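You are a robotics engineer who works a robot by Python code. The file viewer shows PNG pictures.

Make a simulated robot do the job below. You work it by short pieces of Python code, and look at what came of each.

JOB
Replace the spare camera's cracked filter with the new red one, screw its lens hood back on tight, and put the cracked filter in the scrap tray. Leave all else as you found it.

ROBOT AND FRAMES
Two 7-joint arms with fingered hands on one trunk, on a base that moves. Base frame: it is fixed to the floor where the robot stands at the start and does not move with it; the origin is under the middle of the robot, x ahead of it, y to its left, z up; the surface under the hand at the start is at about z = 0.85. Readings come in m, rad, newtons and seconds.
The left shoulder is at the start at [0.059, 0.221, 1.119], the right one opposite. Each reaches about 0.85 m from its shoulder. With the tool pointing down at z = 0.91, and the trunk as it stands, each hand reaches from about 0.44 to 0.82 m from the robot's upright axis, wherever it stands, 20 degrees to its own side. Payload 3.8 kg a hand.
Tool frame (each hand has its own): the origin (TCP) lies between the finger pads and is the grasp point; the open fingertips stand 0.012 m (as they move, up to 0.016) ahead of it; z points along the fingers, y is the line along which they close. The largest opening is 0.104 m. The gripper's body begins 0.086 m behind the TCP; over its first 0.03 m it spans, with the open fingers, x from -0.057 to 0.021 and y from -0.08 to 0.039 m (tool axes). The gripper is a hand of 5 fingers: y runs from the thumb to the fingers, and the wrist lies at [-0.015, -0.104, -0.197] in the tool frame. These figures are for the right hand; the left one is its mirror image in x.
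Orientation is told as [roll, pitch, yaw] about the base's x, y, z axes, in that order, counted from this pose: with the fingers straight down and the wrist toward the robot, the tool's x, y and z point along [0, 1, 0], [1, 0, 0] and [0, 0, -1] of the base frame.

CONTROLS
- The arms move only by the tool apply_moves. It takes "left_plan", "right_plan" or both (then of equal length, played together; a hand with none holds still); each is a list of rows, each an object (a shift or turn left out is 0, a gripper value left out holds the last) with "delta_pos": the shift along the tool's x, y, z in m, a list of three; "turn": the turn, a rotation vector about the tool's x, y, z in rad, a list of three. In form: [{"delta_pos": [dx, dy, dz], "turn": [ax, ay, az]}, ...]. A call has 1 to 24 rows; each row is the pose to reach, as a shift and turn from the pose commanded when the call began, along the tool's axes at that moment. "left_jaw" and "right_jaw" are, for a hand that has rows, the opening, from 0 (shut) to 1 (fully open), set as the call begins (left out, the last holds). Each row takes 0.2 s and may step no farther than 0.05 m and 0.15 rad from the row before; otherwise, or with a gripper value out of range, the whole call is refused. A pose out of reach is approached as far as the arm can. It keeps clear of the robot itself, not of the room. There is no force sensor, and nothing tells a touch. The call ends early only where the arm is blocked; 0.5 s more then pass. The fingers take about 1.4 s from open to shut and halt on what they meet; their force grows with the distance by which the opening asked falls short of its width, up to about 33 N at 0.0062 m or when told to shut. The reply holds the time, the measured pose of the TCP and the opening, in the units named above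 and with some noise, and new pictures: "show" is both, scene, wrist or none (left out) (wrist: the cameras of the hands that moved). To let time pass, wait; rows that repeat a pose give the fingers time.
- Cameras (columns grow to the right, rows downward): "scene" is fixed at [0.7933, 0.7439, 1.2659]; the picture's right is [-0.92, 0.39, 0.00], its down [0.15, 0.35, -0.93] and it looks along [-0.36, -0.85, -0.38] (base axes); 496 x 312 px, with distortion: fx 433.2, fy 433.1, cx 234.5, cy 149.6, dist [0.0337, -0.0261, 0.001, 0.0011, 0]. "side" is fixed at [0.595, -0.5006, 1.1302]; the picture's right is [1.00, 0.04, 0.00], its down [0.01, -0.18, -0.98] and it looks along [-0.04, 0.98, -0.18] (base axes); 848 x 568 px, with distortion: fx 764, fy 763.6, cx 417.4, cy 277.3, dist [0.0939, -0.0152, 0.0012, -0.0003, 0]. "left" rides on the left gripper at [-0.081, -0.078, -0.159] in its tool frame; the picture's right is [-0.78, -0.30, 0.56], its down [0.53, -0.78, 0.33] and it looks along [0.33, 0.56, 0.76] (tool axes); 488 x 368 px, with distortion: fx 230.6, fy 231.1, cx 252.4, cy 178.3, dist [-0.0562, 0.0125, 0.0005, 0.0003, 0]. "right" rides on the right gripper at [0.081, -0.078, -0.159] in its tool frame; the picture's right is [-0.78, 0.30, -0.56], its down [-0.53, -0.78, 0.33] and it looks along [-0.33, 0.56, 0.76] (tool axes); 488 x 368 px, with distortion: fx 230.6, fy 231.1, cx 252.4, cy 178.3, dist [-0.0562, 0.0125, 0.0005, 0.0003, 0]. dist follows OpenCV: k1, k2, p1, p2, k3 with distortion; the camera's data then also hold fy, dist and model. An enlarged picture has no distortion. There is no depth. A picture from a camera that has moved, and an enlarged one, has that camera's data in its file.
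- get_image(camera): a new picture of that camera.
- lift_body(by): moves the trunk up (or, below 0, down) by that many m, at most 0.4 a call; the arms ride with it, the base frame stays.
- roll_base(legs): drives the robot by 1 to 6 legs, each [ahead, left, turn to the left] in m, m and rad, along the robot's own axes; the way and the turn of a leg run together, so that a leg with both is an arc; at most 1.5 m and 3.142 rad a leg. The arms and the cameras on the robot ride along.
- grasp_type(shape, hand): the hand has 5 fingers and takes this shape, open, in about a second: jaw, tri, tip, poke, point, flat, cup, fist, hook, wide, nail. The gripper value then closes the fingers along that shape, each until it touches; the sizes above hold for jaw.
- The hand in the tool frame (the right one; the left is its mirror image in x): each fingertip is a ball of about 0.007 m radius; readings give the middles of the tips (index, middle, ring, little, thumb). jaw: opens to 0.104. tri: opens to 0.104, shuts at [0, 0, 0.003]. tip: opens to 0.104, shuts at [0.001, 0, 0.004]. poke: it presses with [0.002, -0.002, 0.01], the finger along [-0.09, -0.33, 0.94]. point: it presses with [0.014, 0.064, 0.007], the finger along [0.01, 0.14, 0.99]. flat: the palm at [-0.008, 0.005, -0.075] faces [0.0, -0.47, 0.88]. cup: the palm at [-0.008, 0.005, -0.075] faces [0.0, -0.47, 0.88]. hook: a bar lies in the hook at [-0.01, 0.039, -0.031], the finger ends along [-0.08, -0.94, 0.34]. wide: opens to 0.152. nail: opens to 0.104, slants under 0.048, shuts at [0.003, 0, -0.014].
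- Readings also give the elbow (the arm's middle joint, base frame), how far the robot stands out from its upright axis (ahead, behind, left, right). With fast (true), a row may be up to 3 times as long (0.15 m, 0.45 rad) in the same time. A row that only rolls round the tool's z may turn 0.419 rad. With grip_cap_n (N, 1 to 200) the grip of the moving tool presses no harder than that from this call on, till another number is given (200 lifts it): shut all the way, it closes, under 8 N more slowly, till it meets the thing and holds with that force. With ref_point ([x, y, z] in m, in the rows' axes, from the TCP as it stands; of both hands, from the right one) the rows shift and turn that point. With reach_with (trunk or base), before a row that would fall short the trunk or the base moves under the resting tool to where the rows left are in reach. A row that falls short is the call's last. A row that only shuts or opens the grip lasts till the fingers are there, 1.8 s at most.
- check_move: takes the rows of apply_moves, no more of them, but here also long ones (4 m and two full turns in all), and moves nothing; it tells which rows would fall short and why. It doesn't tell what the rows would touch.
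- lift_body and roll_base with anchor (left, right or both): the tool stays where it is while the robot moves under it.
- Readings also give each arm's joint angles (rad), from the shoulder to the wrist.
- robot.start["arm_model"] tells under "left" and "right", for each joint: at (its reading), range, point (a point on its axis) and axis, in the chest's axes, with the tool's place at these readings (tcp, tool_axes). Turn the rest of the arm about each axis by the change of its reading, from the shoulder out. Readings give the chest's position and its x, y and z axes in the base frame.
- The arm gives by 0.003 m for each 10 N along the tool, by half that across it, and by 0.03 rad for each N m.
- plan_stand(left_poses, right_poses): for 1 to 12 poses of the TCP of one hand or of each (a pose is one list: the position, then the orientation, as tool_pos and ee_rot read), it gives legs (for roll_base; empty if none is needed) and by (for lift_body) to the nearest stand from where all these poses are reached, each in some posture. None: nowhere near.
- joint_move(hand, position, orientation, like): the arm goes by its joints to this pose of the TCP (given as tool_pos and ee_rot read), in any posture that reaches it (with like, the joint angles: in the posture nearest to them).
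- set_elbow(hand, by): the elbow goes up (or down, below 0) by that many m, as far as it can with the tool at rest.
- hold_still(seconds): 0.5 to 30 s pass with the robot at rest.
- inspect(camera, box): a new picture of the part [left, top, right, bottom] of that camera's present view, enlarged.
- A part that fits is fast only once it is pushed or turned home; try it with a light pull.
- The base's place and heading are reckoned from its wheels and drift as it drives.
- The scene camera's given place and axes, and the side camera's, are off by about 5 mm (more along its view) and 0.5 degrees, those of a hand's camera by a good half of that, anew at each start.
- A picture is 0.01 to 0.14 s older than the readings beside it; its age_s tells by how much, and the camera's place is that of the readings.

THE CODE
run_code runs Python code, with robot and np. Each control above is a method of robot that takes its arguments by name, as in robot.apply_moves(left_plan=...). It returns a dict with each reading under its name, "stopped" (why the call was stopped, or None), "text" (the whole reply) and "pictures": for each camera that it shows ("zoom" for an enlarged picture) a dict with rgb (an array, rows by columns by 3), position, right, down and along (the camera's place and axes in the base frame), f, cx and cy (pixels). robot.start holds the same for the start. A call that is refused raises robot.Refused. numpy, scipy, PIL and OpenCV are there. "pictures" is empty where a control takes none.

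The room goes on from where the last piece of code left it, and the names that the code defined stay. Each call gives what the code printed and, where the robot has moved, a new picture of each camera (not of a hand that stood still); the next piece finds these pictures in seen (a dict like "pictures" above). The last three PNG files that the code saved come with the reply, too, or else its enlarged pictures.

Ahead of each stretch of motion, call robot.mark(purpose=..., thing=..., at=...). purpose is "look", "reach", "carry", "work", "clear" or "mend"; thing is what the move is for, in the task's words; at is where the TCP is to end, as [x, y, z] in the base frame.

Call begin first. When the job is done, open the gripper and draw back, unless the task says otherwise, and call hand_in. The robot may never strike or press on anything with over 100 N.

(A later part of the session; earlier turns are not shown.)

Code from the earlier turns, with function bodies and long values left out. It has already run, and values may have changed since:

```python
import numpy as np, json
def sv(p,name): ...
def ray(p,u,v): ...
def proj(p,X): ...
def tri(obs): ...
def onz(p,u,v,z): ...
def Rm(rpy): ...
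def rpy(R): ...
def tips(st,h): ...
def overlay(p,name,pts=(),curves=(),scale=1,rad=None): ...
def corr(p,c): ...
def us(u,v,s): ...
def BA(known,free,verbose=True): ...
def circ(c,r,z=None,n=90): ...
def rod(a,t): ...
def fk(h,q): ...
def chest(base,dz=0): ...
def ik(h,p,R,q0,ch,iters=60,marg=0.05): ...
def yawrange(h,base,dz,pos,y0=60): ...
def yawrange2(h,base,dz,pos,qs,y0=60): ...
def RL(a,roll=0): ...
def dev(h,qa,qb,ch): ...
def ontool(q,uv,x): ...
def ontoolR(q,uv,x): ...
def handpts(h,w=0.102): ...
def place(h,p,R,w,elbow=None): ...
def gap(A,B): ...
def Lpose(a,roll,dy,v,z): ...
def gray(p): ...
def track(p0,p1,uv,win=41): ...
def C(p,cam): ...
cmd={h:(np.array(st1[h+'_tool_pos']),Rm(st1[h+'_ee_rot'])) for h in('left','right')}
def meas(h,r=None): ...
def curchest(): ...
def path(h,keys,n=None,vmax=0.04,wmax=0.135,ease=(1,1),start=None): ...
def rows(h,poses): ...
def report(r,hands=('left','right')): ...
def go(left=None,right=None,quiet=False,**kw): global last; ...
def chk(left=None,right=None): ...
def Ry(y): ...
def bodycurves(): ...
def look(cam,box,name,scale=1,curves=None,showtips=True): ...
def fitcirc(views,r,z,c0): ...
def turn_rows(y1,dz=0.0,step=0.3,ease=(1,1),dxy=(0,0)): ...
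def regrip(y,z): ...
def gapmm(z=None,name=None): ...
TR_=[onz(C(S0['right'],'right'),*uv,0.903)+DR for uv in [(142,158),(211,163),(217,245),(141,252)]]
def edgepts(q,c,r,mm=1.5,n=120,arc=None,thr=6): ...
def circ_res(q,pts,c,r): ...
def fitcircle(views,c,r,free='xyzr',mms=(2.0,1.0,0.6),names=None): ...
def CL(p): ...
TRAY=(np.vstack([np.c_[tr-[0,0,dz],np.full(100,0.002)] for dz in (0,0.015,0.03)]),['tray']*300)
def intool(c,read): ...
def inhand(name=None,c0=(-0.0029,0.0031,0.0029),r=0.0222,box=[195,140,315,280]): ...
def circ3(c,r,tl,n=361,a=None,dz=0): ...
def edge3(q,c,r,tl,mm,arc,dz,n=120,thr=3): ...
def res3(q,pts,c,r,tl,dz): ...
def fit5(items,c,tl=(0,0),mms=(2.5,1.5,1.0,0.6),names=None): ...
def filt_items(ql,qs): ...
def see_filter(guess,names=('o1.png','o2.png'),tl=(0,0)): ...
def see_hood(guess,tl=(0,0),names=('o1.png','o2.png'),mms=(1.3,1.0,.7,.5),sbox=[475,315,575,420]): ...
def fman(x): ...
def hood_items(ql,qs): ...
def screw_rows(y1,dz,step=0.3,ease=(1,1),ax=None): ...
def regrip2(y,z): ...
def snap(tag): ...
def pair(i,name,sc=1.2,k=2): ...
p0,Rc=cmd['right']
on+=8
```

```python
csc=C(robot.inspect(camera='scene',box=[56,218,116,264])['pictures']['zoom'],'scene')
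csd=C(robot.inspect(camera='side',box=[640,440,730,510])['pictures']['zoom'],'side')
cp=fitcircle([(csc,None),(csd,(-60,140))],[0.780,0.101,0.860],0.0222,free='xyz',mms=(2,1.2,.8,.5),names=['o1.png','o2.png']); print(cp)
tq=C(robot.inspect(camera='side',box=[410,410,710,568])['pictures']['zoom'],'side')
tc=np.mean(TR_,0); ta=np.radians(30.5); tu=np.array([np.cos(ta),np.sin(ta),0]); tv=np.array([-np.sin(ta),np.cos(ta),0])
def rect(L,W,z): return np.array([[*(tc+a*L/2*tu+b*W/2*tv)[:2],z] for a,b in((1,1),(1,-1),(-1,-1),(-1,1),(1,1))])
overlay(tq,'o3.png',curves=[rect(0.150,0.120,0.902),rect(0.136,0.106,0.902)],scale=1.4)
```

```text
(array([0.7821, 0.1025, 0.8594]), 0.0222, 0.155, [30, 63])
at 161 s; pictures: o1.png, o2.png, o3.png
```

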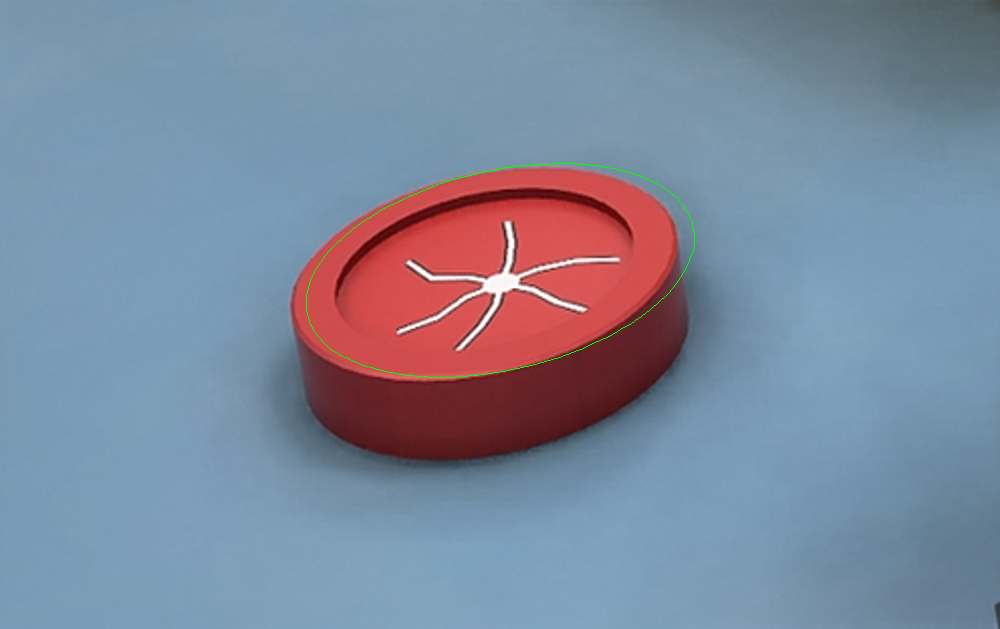

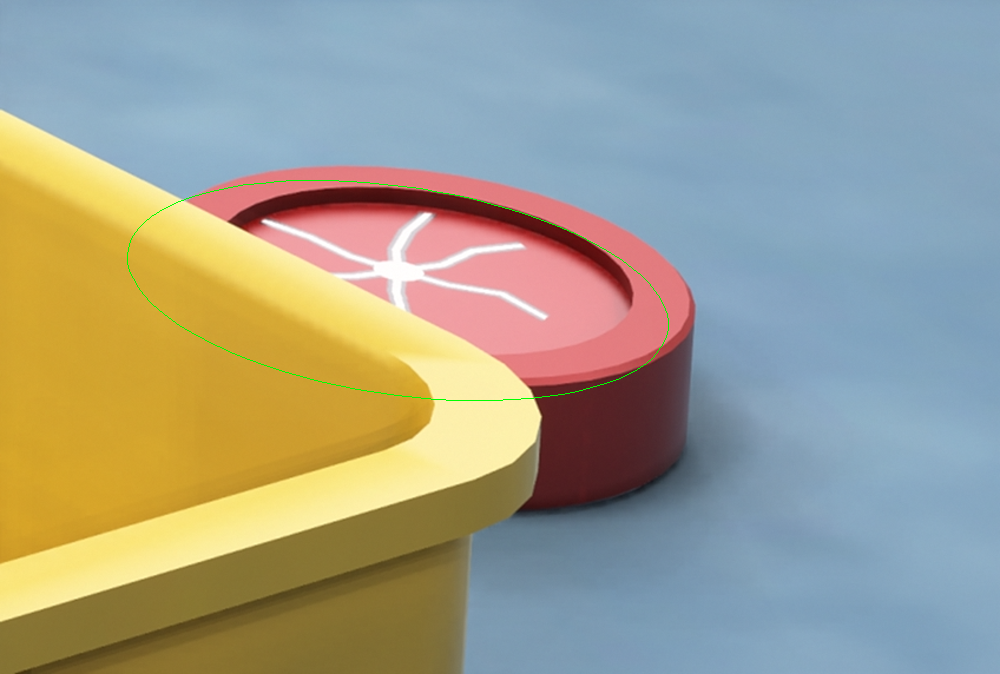

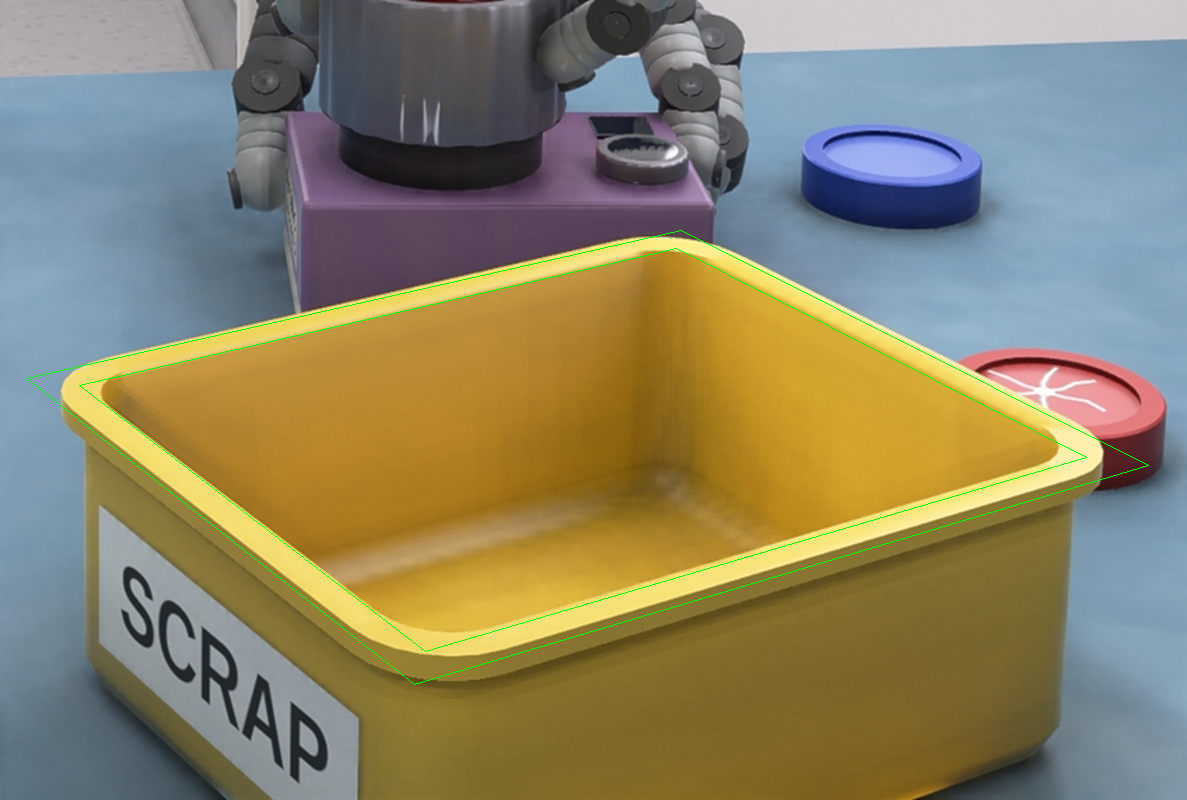

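```python
p0,Rc=cmd['right']
robot.mark(purpose='clear',thing='lens hood and camera body',at=[float(p0[0]),float(p0[1]),0.95])
r=go(right=[cmd['right']],right_jaw=0.68,quiet=True)
print('gap after release',gapmm())
r=go(left=[cmd['left']],left_jaw=1.0,quiet=True)
gC=np.array([0.7812,0.1045,0.861])
robot.mark(purpose='reach',thing='cracked filter',at=[float(v) for v in gC])
RP=path('right',[(p0+[0.001,-0.001,0.028],Ry(-27)),(np.array([0.70,0.155,0.957]),Ry(-14)),(np.array([0.765,0.115,0.93]),Ry(5)),(gC+[-0.001,0,0.028],Ry(10)),(gC,Ry(10))],vmax=0.03)
pl,Rl=cmd['left']
LP=path('left',[(pl-0.035*Rl[:,2],Rl),(np.array([0.62,0.31,0.97]),Rm([-0.75,0,0.03])),(np.array([0.55,0.36,1.03]),Rm([-0.5,0,0.02]))],n=len(RP))
print(len(RP))
for (a,Ra),(b,Rb) in zip(LP,RP): print(a,b,gap(place('left',a,Ra,0.102),place('right',b,Rb,0.07)),gap(TRAY,place('right',b,Rb,0.07))[0])
chk(LP,RP)
```

```text
gap after release (10.2, 535.3)
10
[0.6762 0.2164 0.8812] [0.6638 0.1808 0.9315] (np.float64(0.0274), 'cam', 'cam') 0.0647
[0.6739 0.2413 0.9002] [0.6691 0.1766 0.9511] (np.float64(0.0339), 'cam', 'cam') 0.0722
[0.6638 0.2631 0.9203] [0.691  0.1611 0.9565] (np.float64(0.0561), 'cam', 'cam') 0.0719
[0.6481 0.2823 0.9398] [0.7145 0.1458 0.9553] (np.float64(0.0931), 'cam', 'cam') 0.0775
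[0.6304 0.2999 0.9589] [0.7378 0.1317 0.9476] (np.float64(0.125), 'palm0', 'cam') 0.0572
[0.6124 0.3172 0.978 ] [0.7595 0.1185 0.9351] (np.float64(0.1347), 'index', 'cam') 0.0381
[0.5927 0.3333 0.9966] [0.7739 0.1087 0.9143] (np.float64(0.1426), 'index', 'cam') 0.0286
[0.5712 0.3479 1.0143] [0.7803 0.1045 0.8872] (np.float64(0.1533), 'index', 'cam') 0.0298
[0.5563 0.3566 1.0255] [0.7811 0.1045 0.8686] (np.float64(0.1624), 'index', 'cam') 0.0305
[0.55 0.36 1.03] [0.7812 0.1045 0.861 ] (np.float64(0.1676), 'index', 'cam') 0.0306
every row is in reach
left fingertips at the last pose, as now bent (base frame): [[0.605, 0.351, 1.03], [0.607, 0.367, 1.021], [0.54, 0.408, 1.066], [0.539, 0.421, 1.066], [0.488, 0.357, 1.027]]
right fingertips at the last pose, as now bent (base frame): [[0.822, 0.121, 0.858], [0.825, 0.103, 0.858], [0.779, 0.078, 0.918], [0.78, 0.067, 0.924], [0.738, 0.097, 0.859]]
at 165 s; pictures: scene, right, left, side, 276_zoom.png
```

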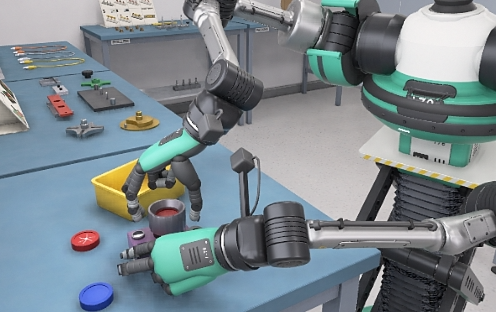

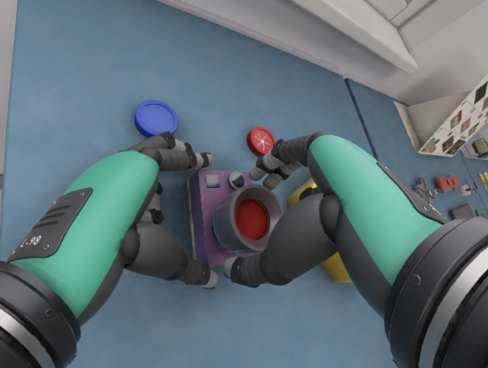

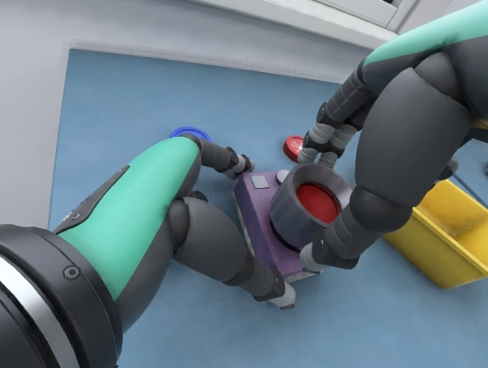

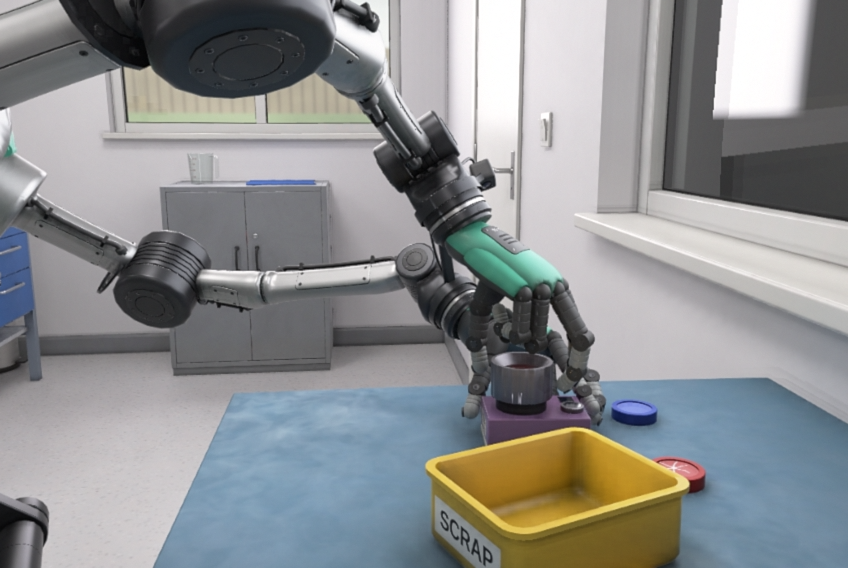

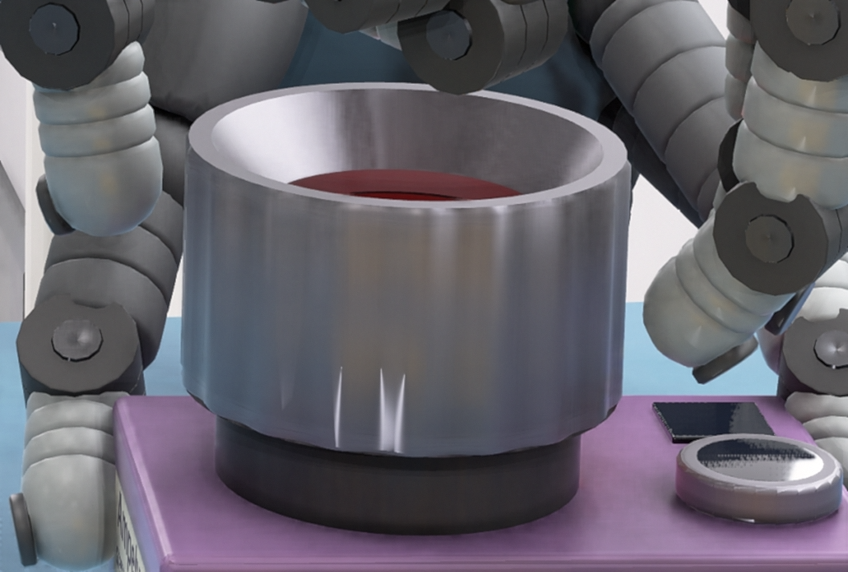

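```python
P1=[(p0+[0,0,0.010],Rc),(p0+[0,0,0.027],Rc)]
RP=P1+path('right',[(np.array([0.69,0.163,0.958]),Ry(-18)),(np.array([0.765,0.115,0.93]),Ry(5)),(gC+[-0.001,0,0.028],Ry(10)),(gC,Ry(10))],vmax=0.03,start=P1[-1],ease=(0.4,1.3))
LP=path('left',[(pl-0.04*Rl[:,2],Rl),(np.array([0.62,0.31,0.97]),Rm([-0.75,0,0.03])),(np.array([0.55,0.36,1.03]),Rm([-0.5,0,0.02]))],n=len(RP))
print(min(gap(place('left',a,Ra,0.102),place('right',b,Rb,0.07)) for (a,Ra),(b,Rb) in zip(LP,RP)))
r=go(LP,RP)
print(inhand('o1.png',c0=(-0.0029,0.004,0.004)))
z_=look('scene',[40,170,220,290],'o2.png',2.2,curves=[],showtips=False)
```

```text
(np.float64(0.0271), 'cam', 'cam')
t 167.5 stopped None
left [0.5468 0.3601 1.0287] [-28.6  -0.3   1.3] err mm [-3.2  0.1 -1.3] deg [ 0.01 -0.29  0.11] w 0.1008 q [1.299, 0.511, -0.766, 1.705, 1.257, -1.36, 0.663]
right [0.7824 0.1052 0.863 ] [ 0.2  0.  10.2] err mm [1.2 0.7 2. ] deg [0.23 0.04 0.2 ] w 0.0692 q [2.061, 0.923, -2.189, 1.499, -1.941, 0.826, -2.056]
(array([-0.0034,  0.0031,  0.0035]), (0.06, [119]))
at 167 s; pictures: scene, right, left, side, o1.png, o2.png
```

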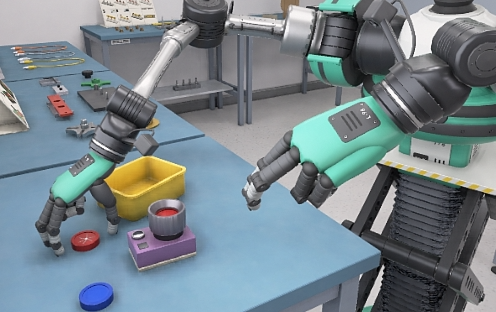

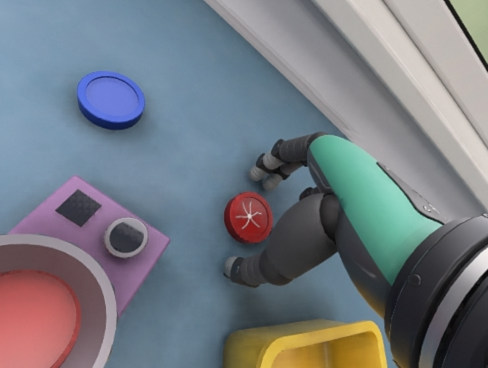

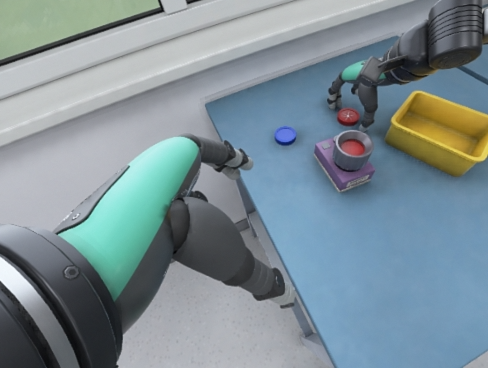

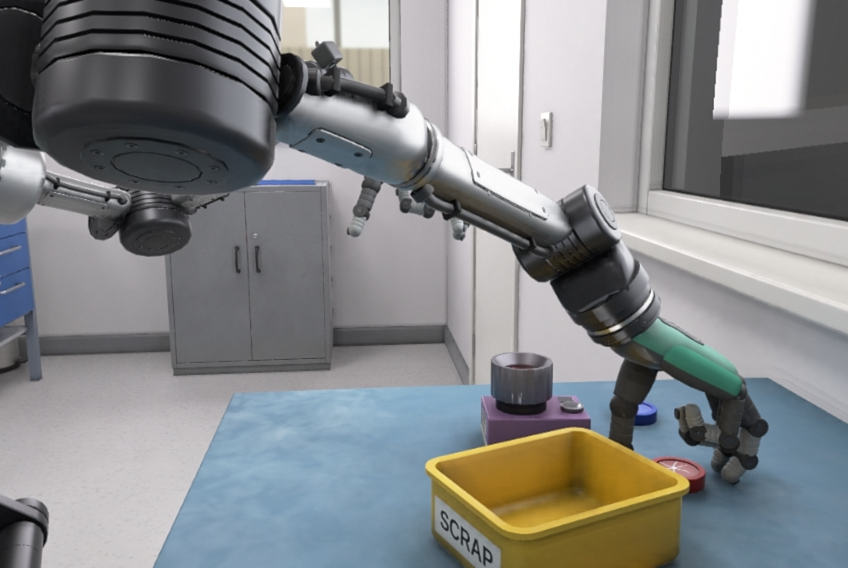

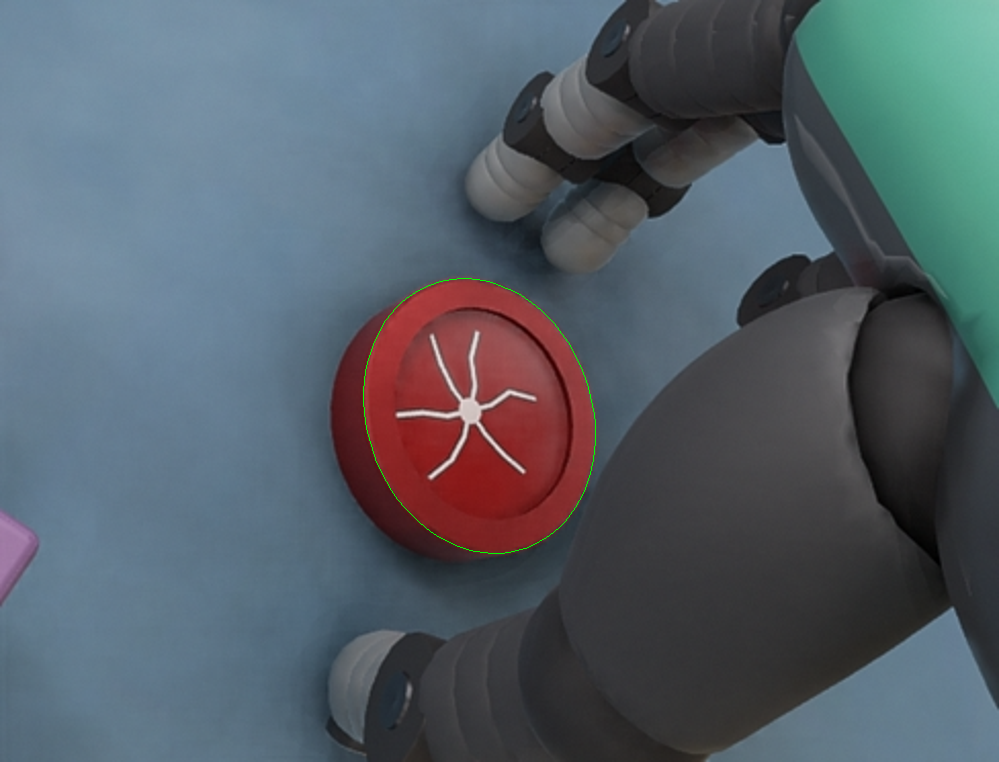

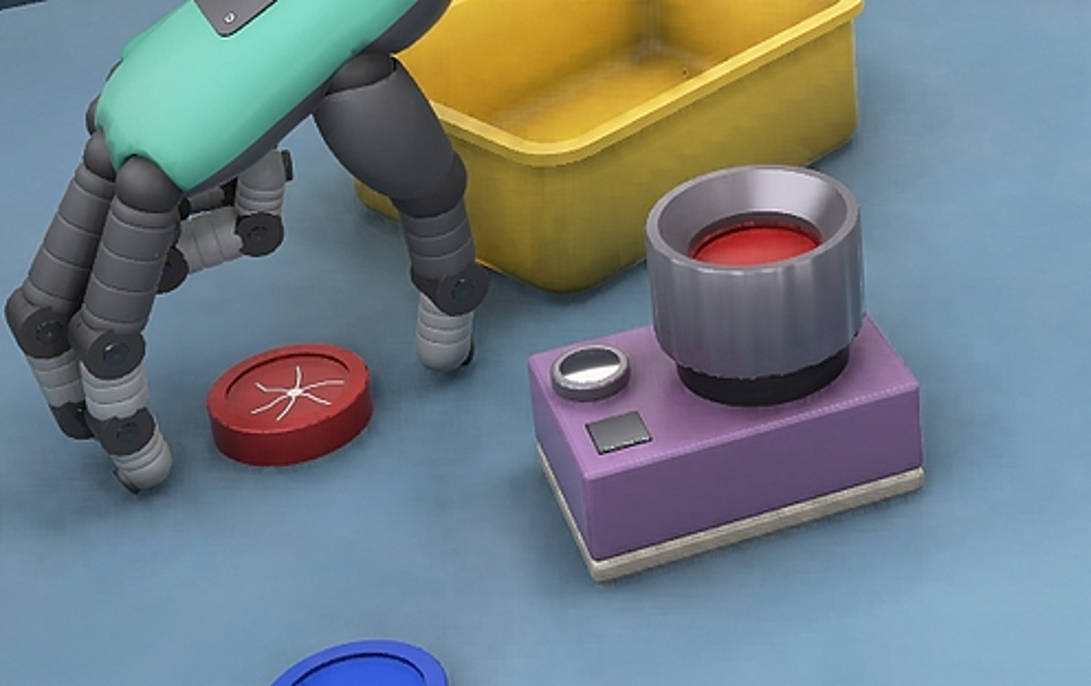

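```python
tc2=tc+0.002*tv
rr=np.array([[*(tc2+a*0.067*tu+b*0.0515*tv)[:2],0.902] for a,b in((1,1),(1,-1),(-1,-1),(-1,1),(1,1))])
trp=np.vstack([np.linspace(rr[i],rr[i+1],30) for i in range(4)])
TRAY2=(np.vstack([np.c_[tc2+(trp-tc2)*[1-k,1-k,1]-[0,0,dz],np.full(120,0.001)] for dz,k in ((0,-0.11),(0,0),(0.012,0.01),(0.025,0.02),(0.04,0.04))]),['tray']*600)
TP=tc2+0.015*tv-0.002*tu; TP[2]=0.8655
p0,Rc=cmd['right']
P1=[(p0+[0,0,0.006],Rc),(p0+[0.001,0,0.026],Rc)]
PP=P1+path('right',[(np.array([0.772,0.094,0.925]),Ry(12)),(np.array([0.72,0.055,0.945]),Ry(18)),(TP+[0.006,0.004,0.062],Ry(24)),(TP+[0,0,0.03],Ry(25)),(TP,Ry(25))],start=P1[-1],vmax=0.032,ease=(0.3,1.5))
for p,R in PP: print(p,gap(TRAY2,place('right',p,R,0.044)))
print('open',gap(TRAY2,place('right',TP,Ry(25),0.06)),[gap(TRAY2,place('right',TP+[0,0,dz],Ry(25),0.06))[0] for dz in (0.015,0.03,0.045)])
safe=min(gap(TRAY2,place('right',p,R,0.044))[0] for p,R in PP)>0.008
robot.mark(purpose='reach',thing='cracked filter',at=[float(v) for v in p0])
r=go(right=[cmd['right']],right_jaw=0.2,grip_cap_n=10)
ih,qual=inhand(); print(ih,qual,safe)
if safe and 0.030<r['right_grip_width']<0.046:
    robot.mark(purpose='carry',thing='cracked filter (into the scrap tray)',at=[float(v) for v in TP])
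    r=go(right=PP)
    print(inhand('o1.png',box=[150,100,350,330]))
    z_=look('side',[420,390,700,568],'o2.png',1.3,curves=[],showtips=False)
```

```text
[0.7812 0.1045 0.867 ] (np.float64(0.0388), 'tray', 'thumb')
[0.7822 0.1045 0.887 ] (np.float64(0.0403), 'tray', 'thumb')
[0.7767 0.0985 0.9156] (np.float64(0.0359), 'tray', 'thumb')
[0.7598 0.0841 0.9344] (np.float64(0.0281), 'tray', 'thumb')
[0.7367 0.0672 0.9428] (np.float64(0.0304), 'tray', 'thumb')
[0.7127 0.0496 0.9447] (np.float64(0.0345), 'tray', 'mid')
[0.6891 0.0318 0.9405] (np.float64(0.0262), 'tray', 'mid')
[0.6667 0.0151 0.9304] (np.float64(0.0306), 'tray', 'mid')
[0.6586 0.0096 0.9046] (np.float64(0.0213), 'tray', 'mid')
[0.6581 0.0093 0.8839] (np.float64(0.0144), 'tray', 'mid')
[0.6581 0.0093 0.8709] (np.float64(0.01), 'tray', 'mid')
[0.6581 0.0093 0.8655] (np.float64(0.0082), 'tray', 'mid')
open (np.float64(0.0051), 'tray', 'mid') [np.float64(0.0088), np.float64(0.0125), np.float64(0.0195)]
t 169.0 stopped None
right [0.7827 0.1052 0.8629] [ 0.3  0.1 10.1] err mm [1.5 0.7 1.9] deg [0.32 0.17 0.08] w 0.0373 q [2.061, 0.923, -2.189, 1.499, -1.941, 0.826, -2.056]
[-0.0034  0.0027  0.0036] (0.07, [101]) True
t 171.8 stopped None
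right [0.6578 0.0077 0.8663] [ 0.2 -0.1 24.9] err mm [-0.3 -1.6  0.8] deg [ 0.18  0.02 -0.08] w 0.0373 q [2.176, 1.569, -2.183, 2.075, -2.066, 0.881, -2.424]
(array([-0.0047,  0.0041,  0.0065]), (0.154, [77]))
at 172 s; pictures: scene, right, side, o1.png, o2.png
```

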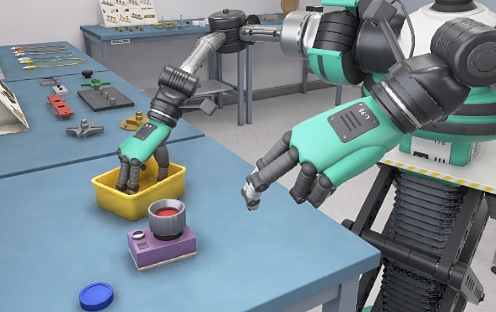

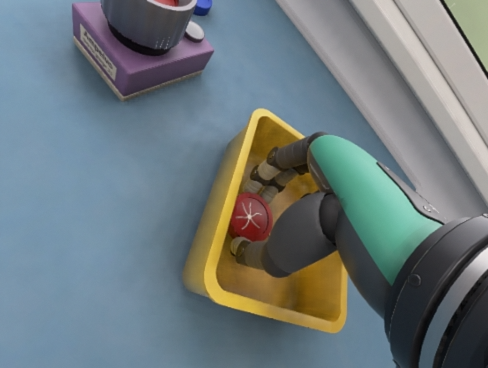

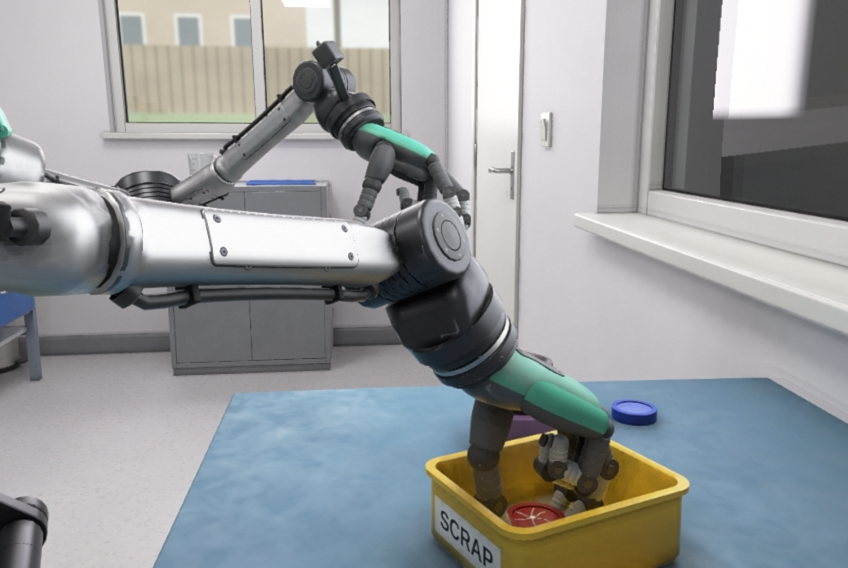

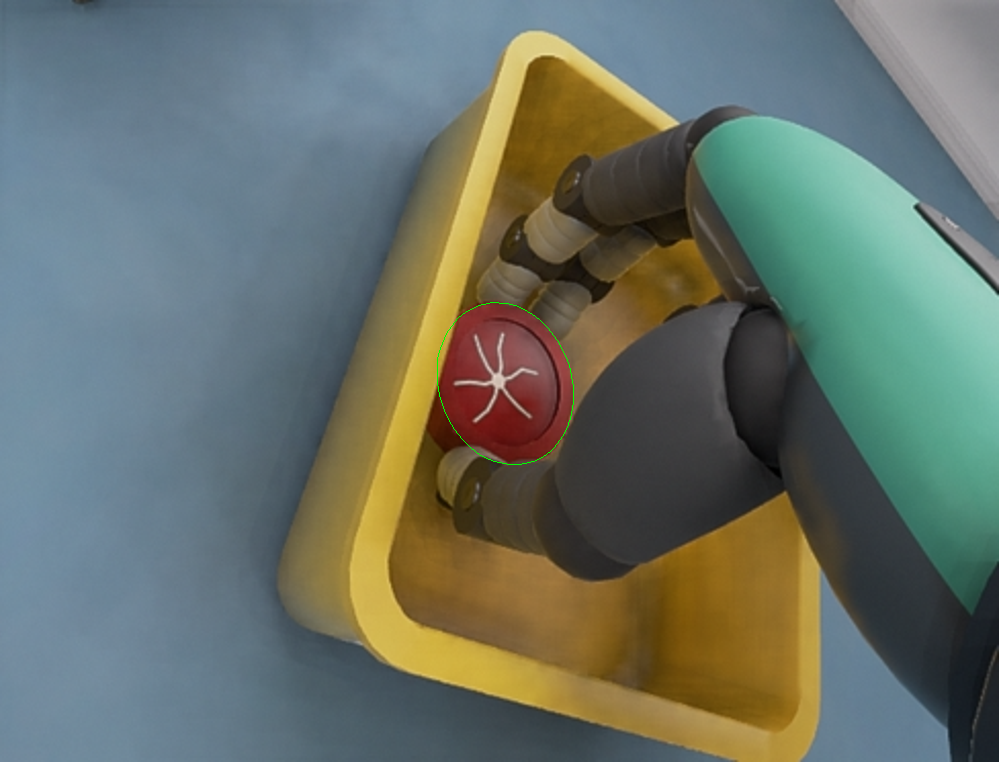

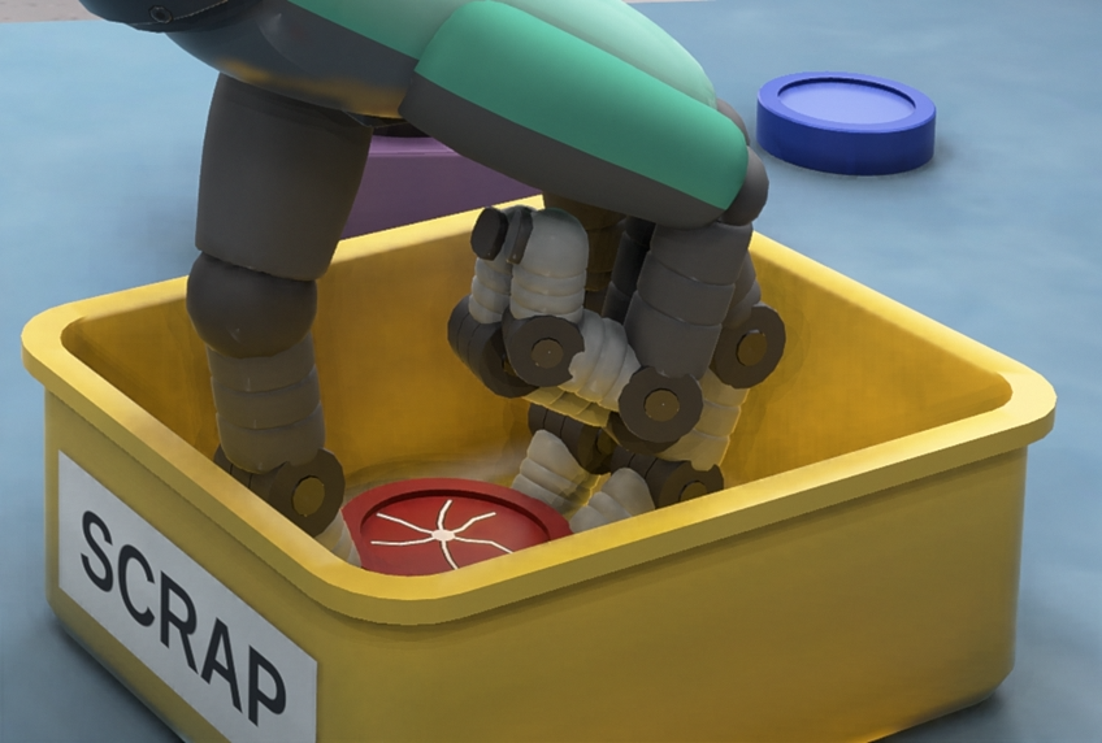

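```python
rest=np.array([0.62,-0.03,1.06])
robot.mark(purpose='clear',thing='cracked filter in the scrap tray',at=[float(v) for v in rest])
p0,Rc=cmd['right']
r=go(right=[cmd['right']],right_jaw=0.55,quiet=True)
r=go(right=[(p0+[0,0,dz],Rc) for dz in (0.008,0.03,0.062)],quiet=True)
r=go(right=path('right',[(rest,Ry(5))],ease=(0.3,1.2),vmax=0.042),right_jaw=1.0)
z1_=look('side',[420,330,700,568],'o1.png',1.3,curves=[],showtips=False)
z2_=look('right',[20,60,290,330],'o2.png',2.2,curves=[],showtips=False)
z3_=look('scene',[110,185,220,285],'o3.png',2,curves=bodycurves(),showtips=False)
print(gapmm())
```

```text
t 175.9 stopped None
right [ 0.6221 -0.0307  1.0601] [0.1 0.1 5.2] err mm [ 2.1 -0.7  0.1] deg [0.05 0.12 0.16] w 0.0965 q [2.377, 1.606, -1.747, 2.175, -1.841, 1.566, -2.253]
(10.17, 538.4)
at 180 s; pictures: scene, right, side, o1.png, o2.png, o3.png
```

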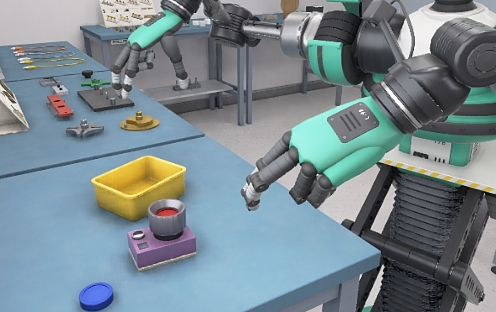

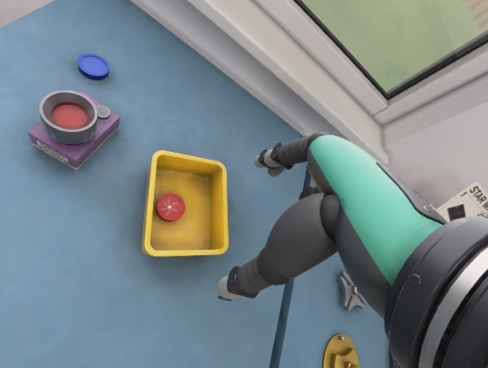

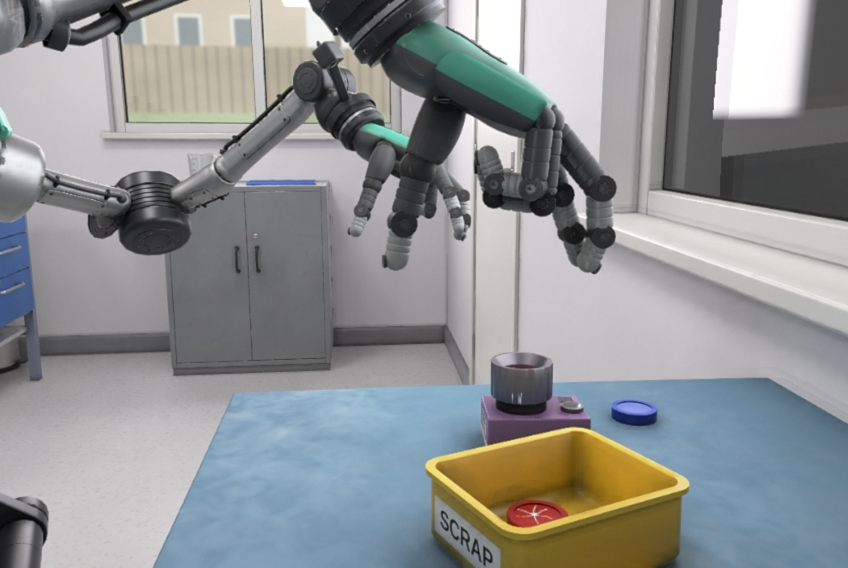

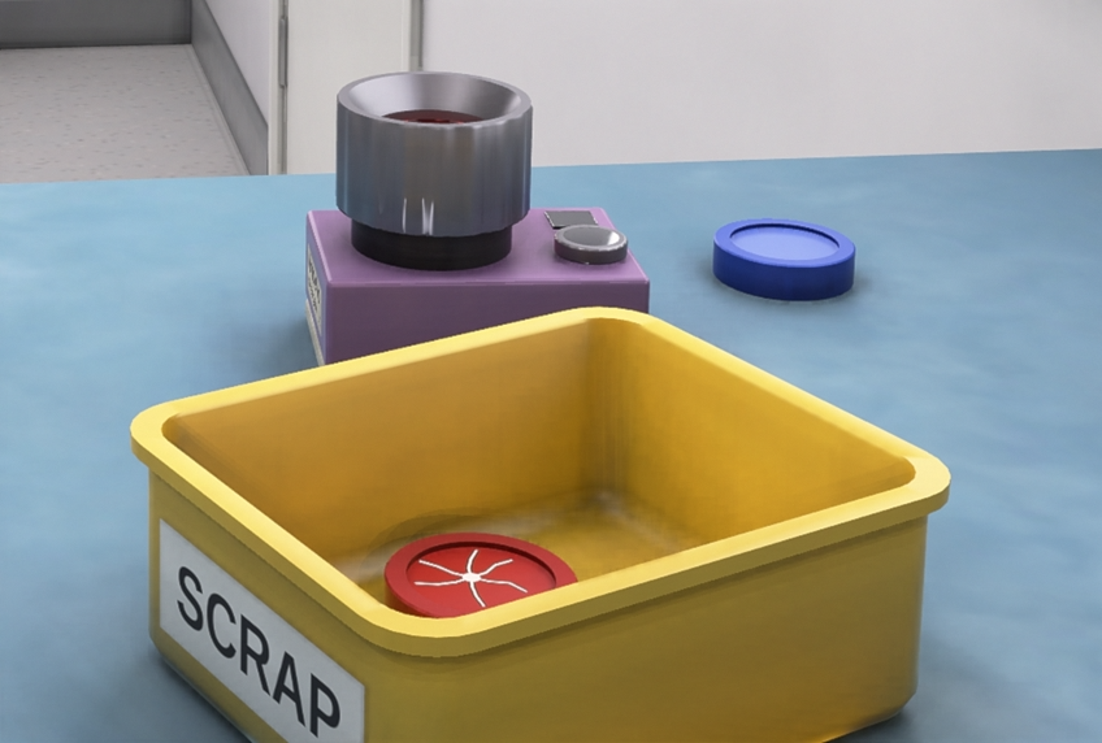

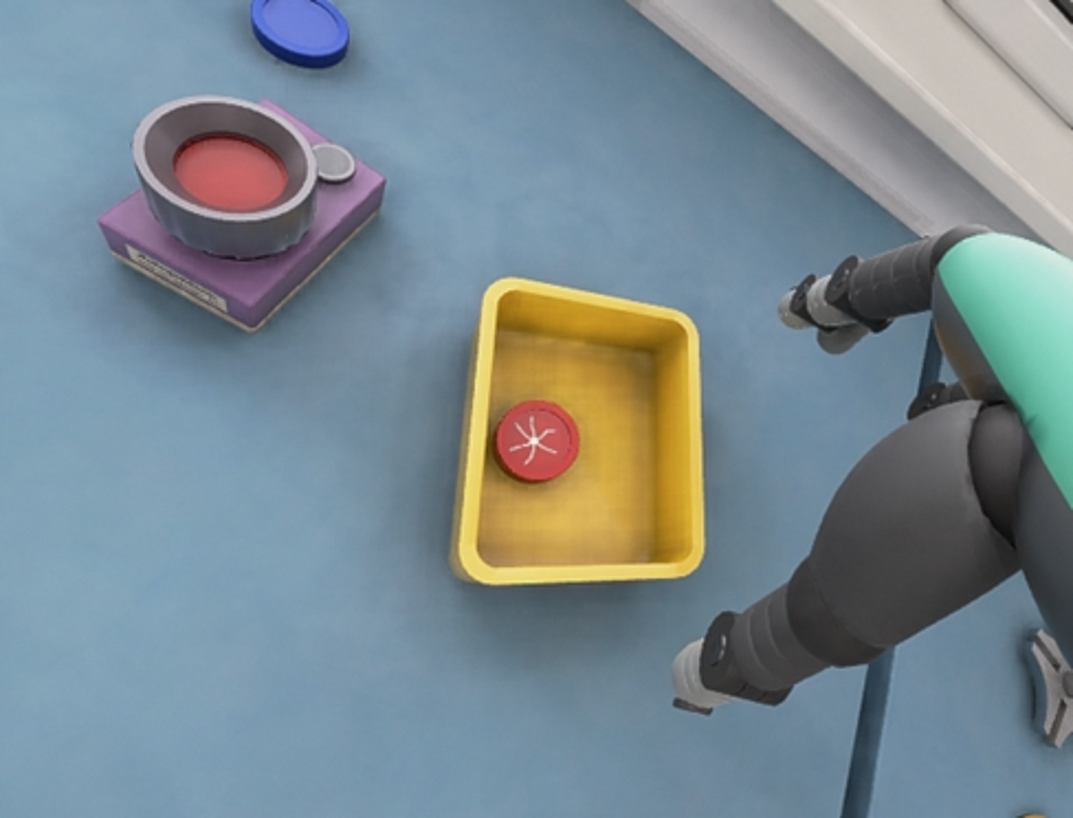

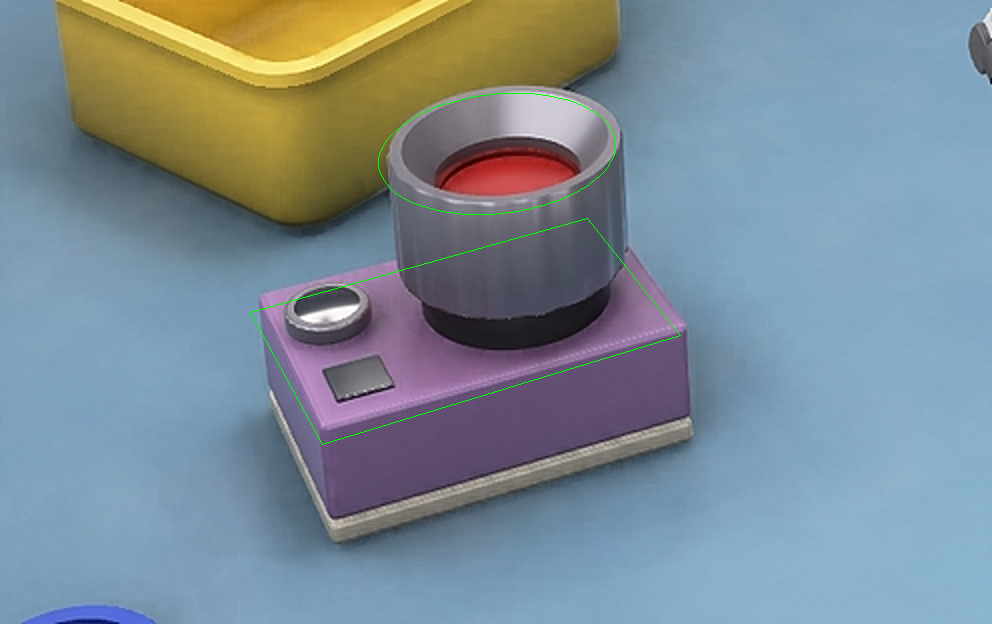

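Request:
hand_in()

```text
Handed in.
```

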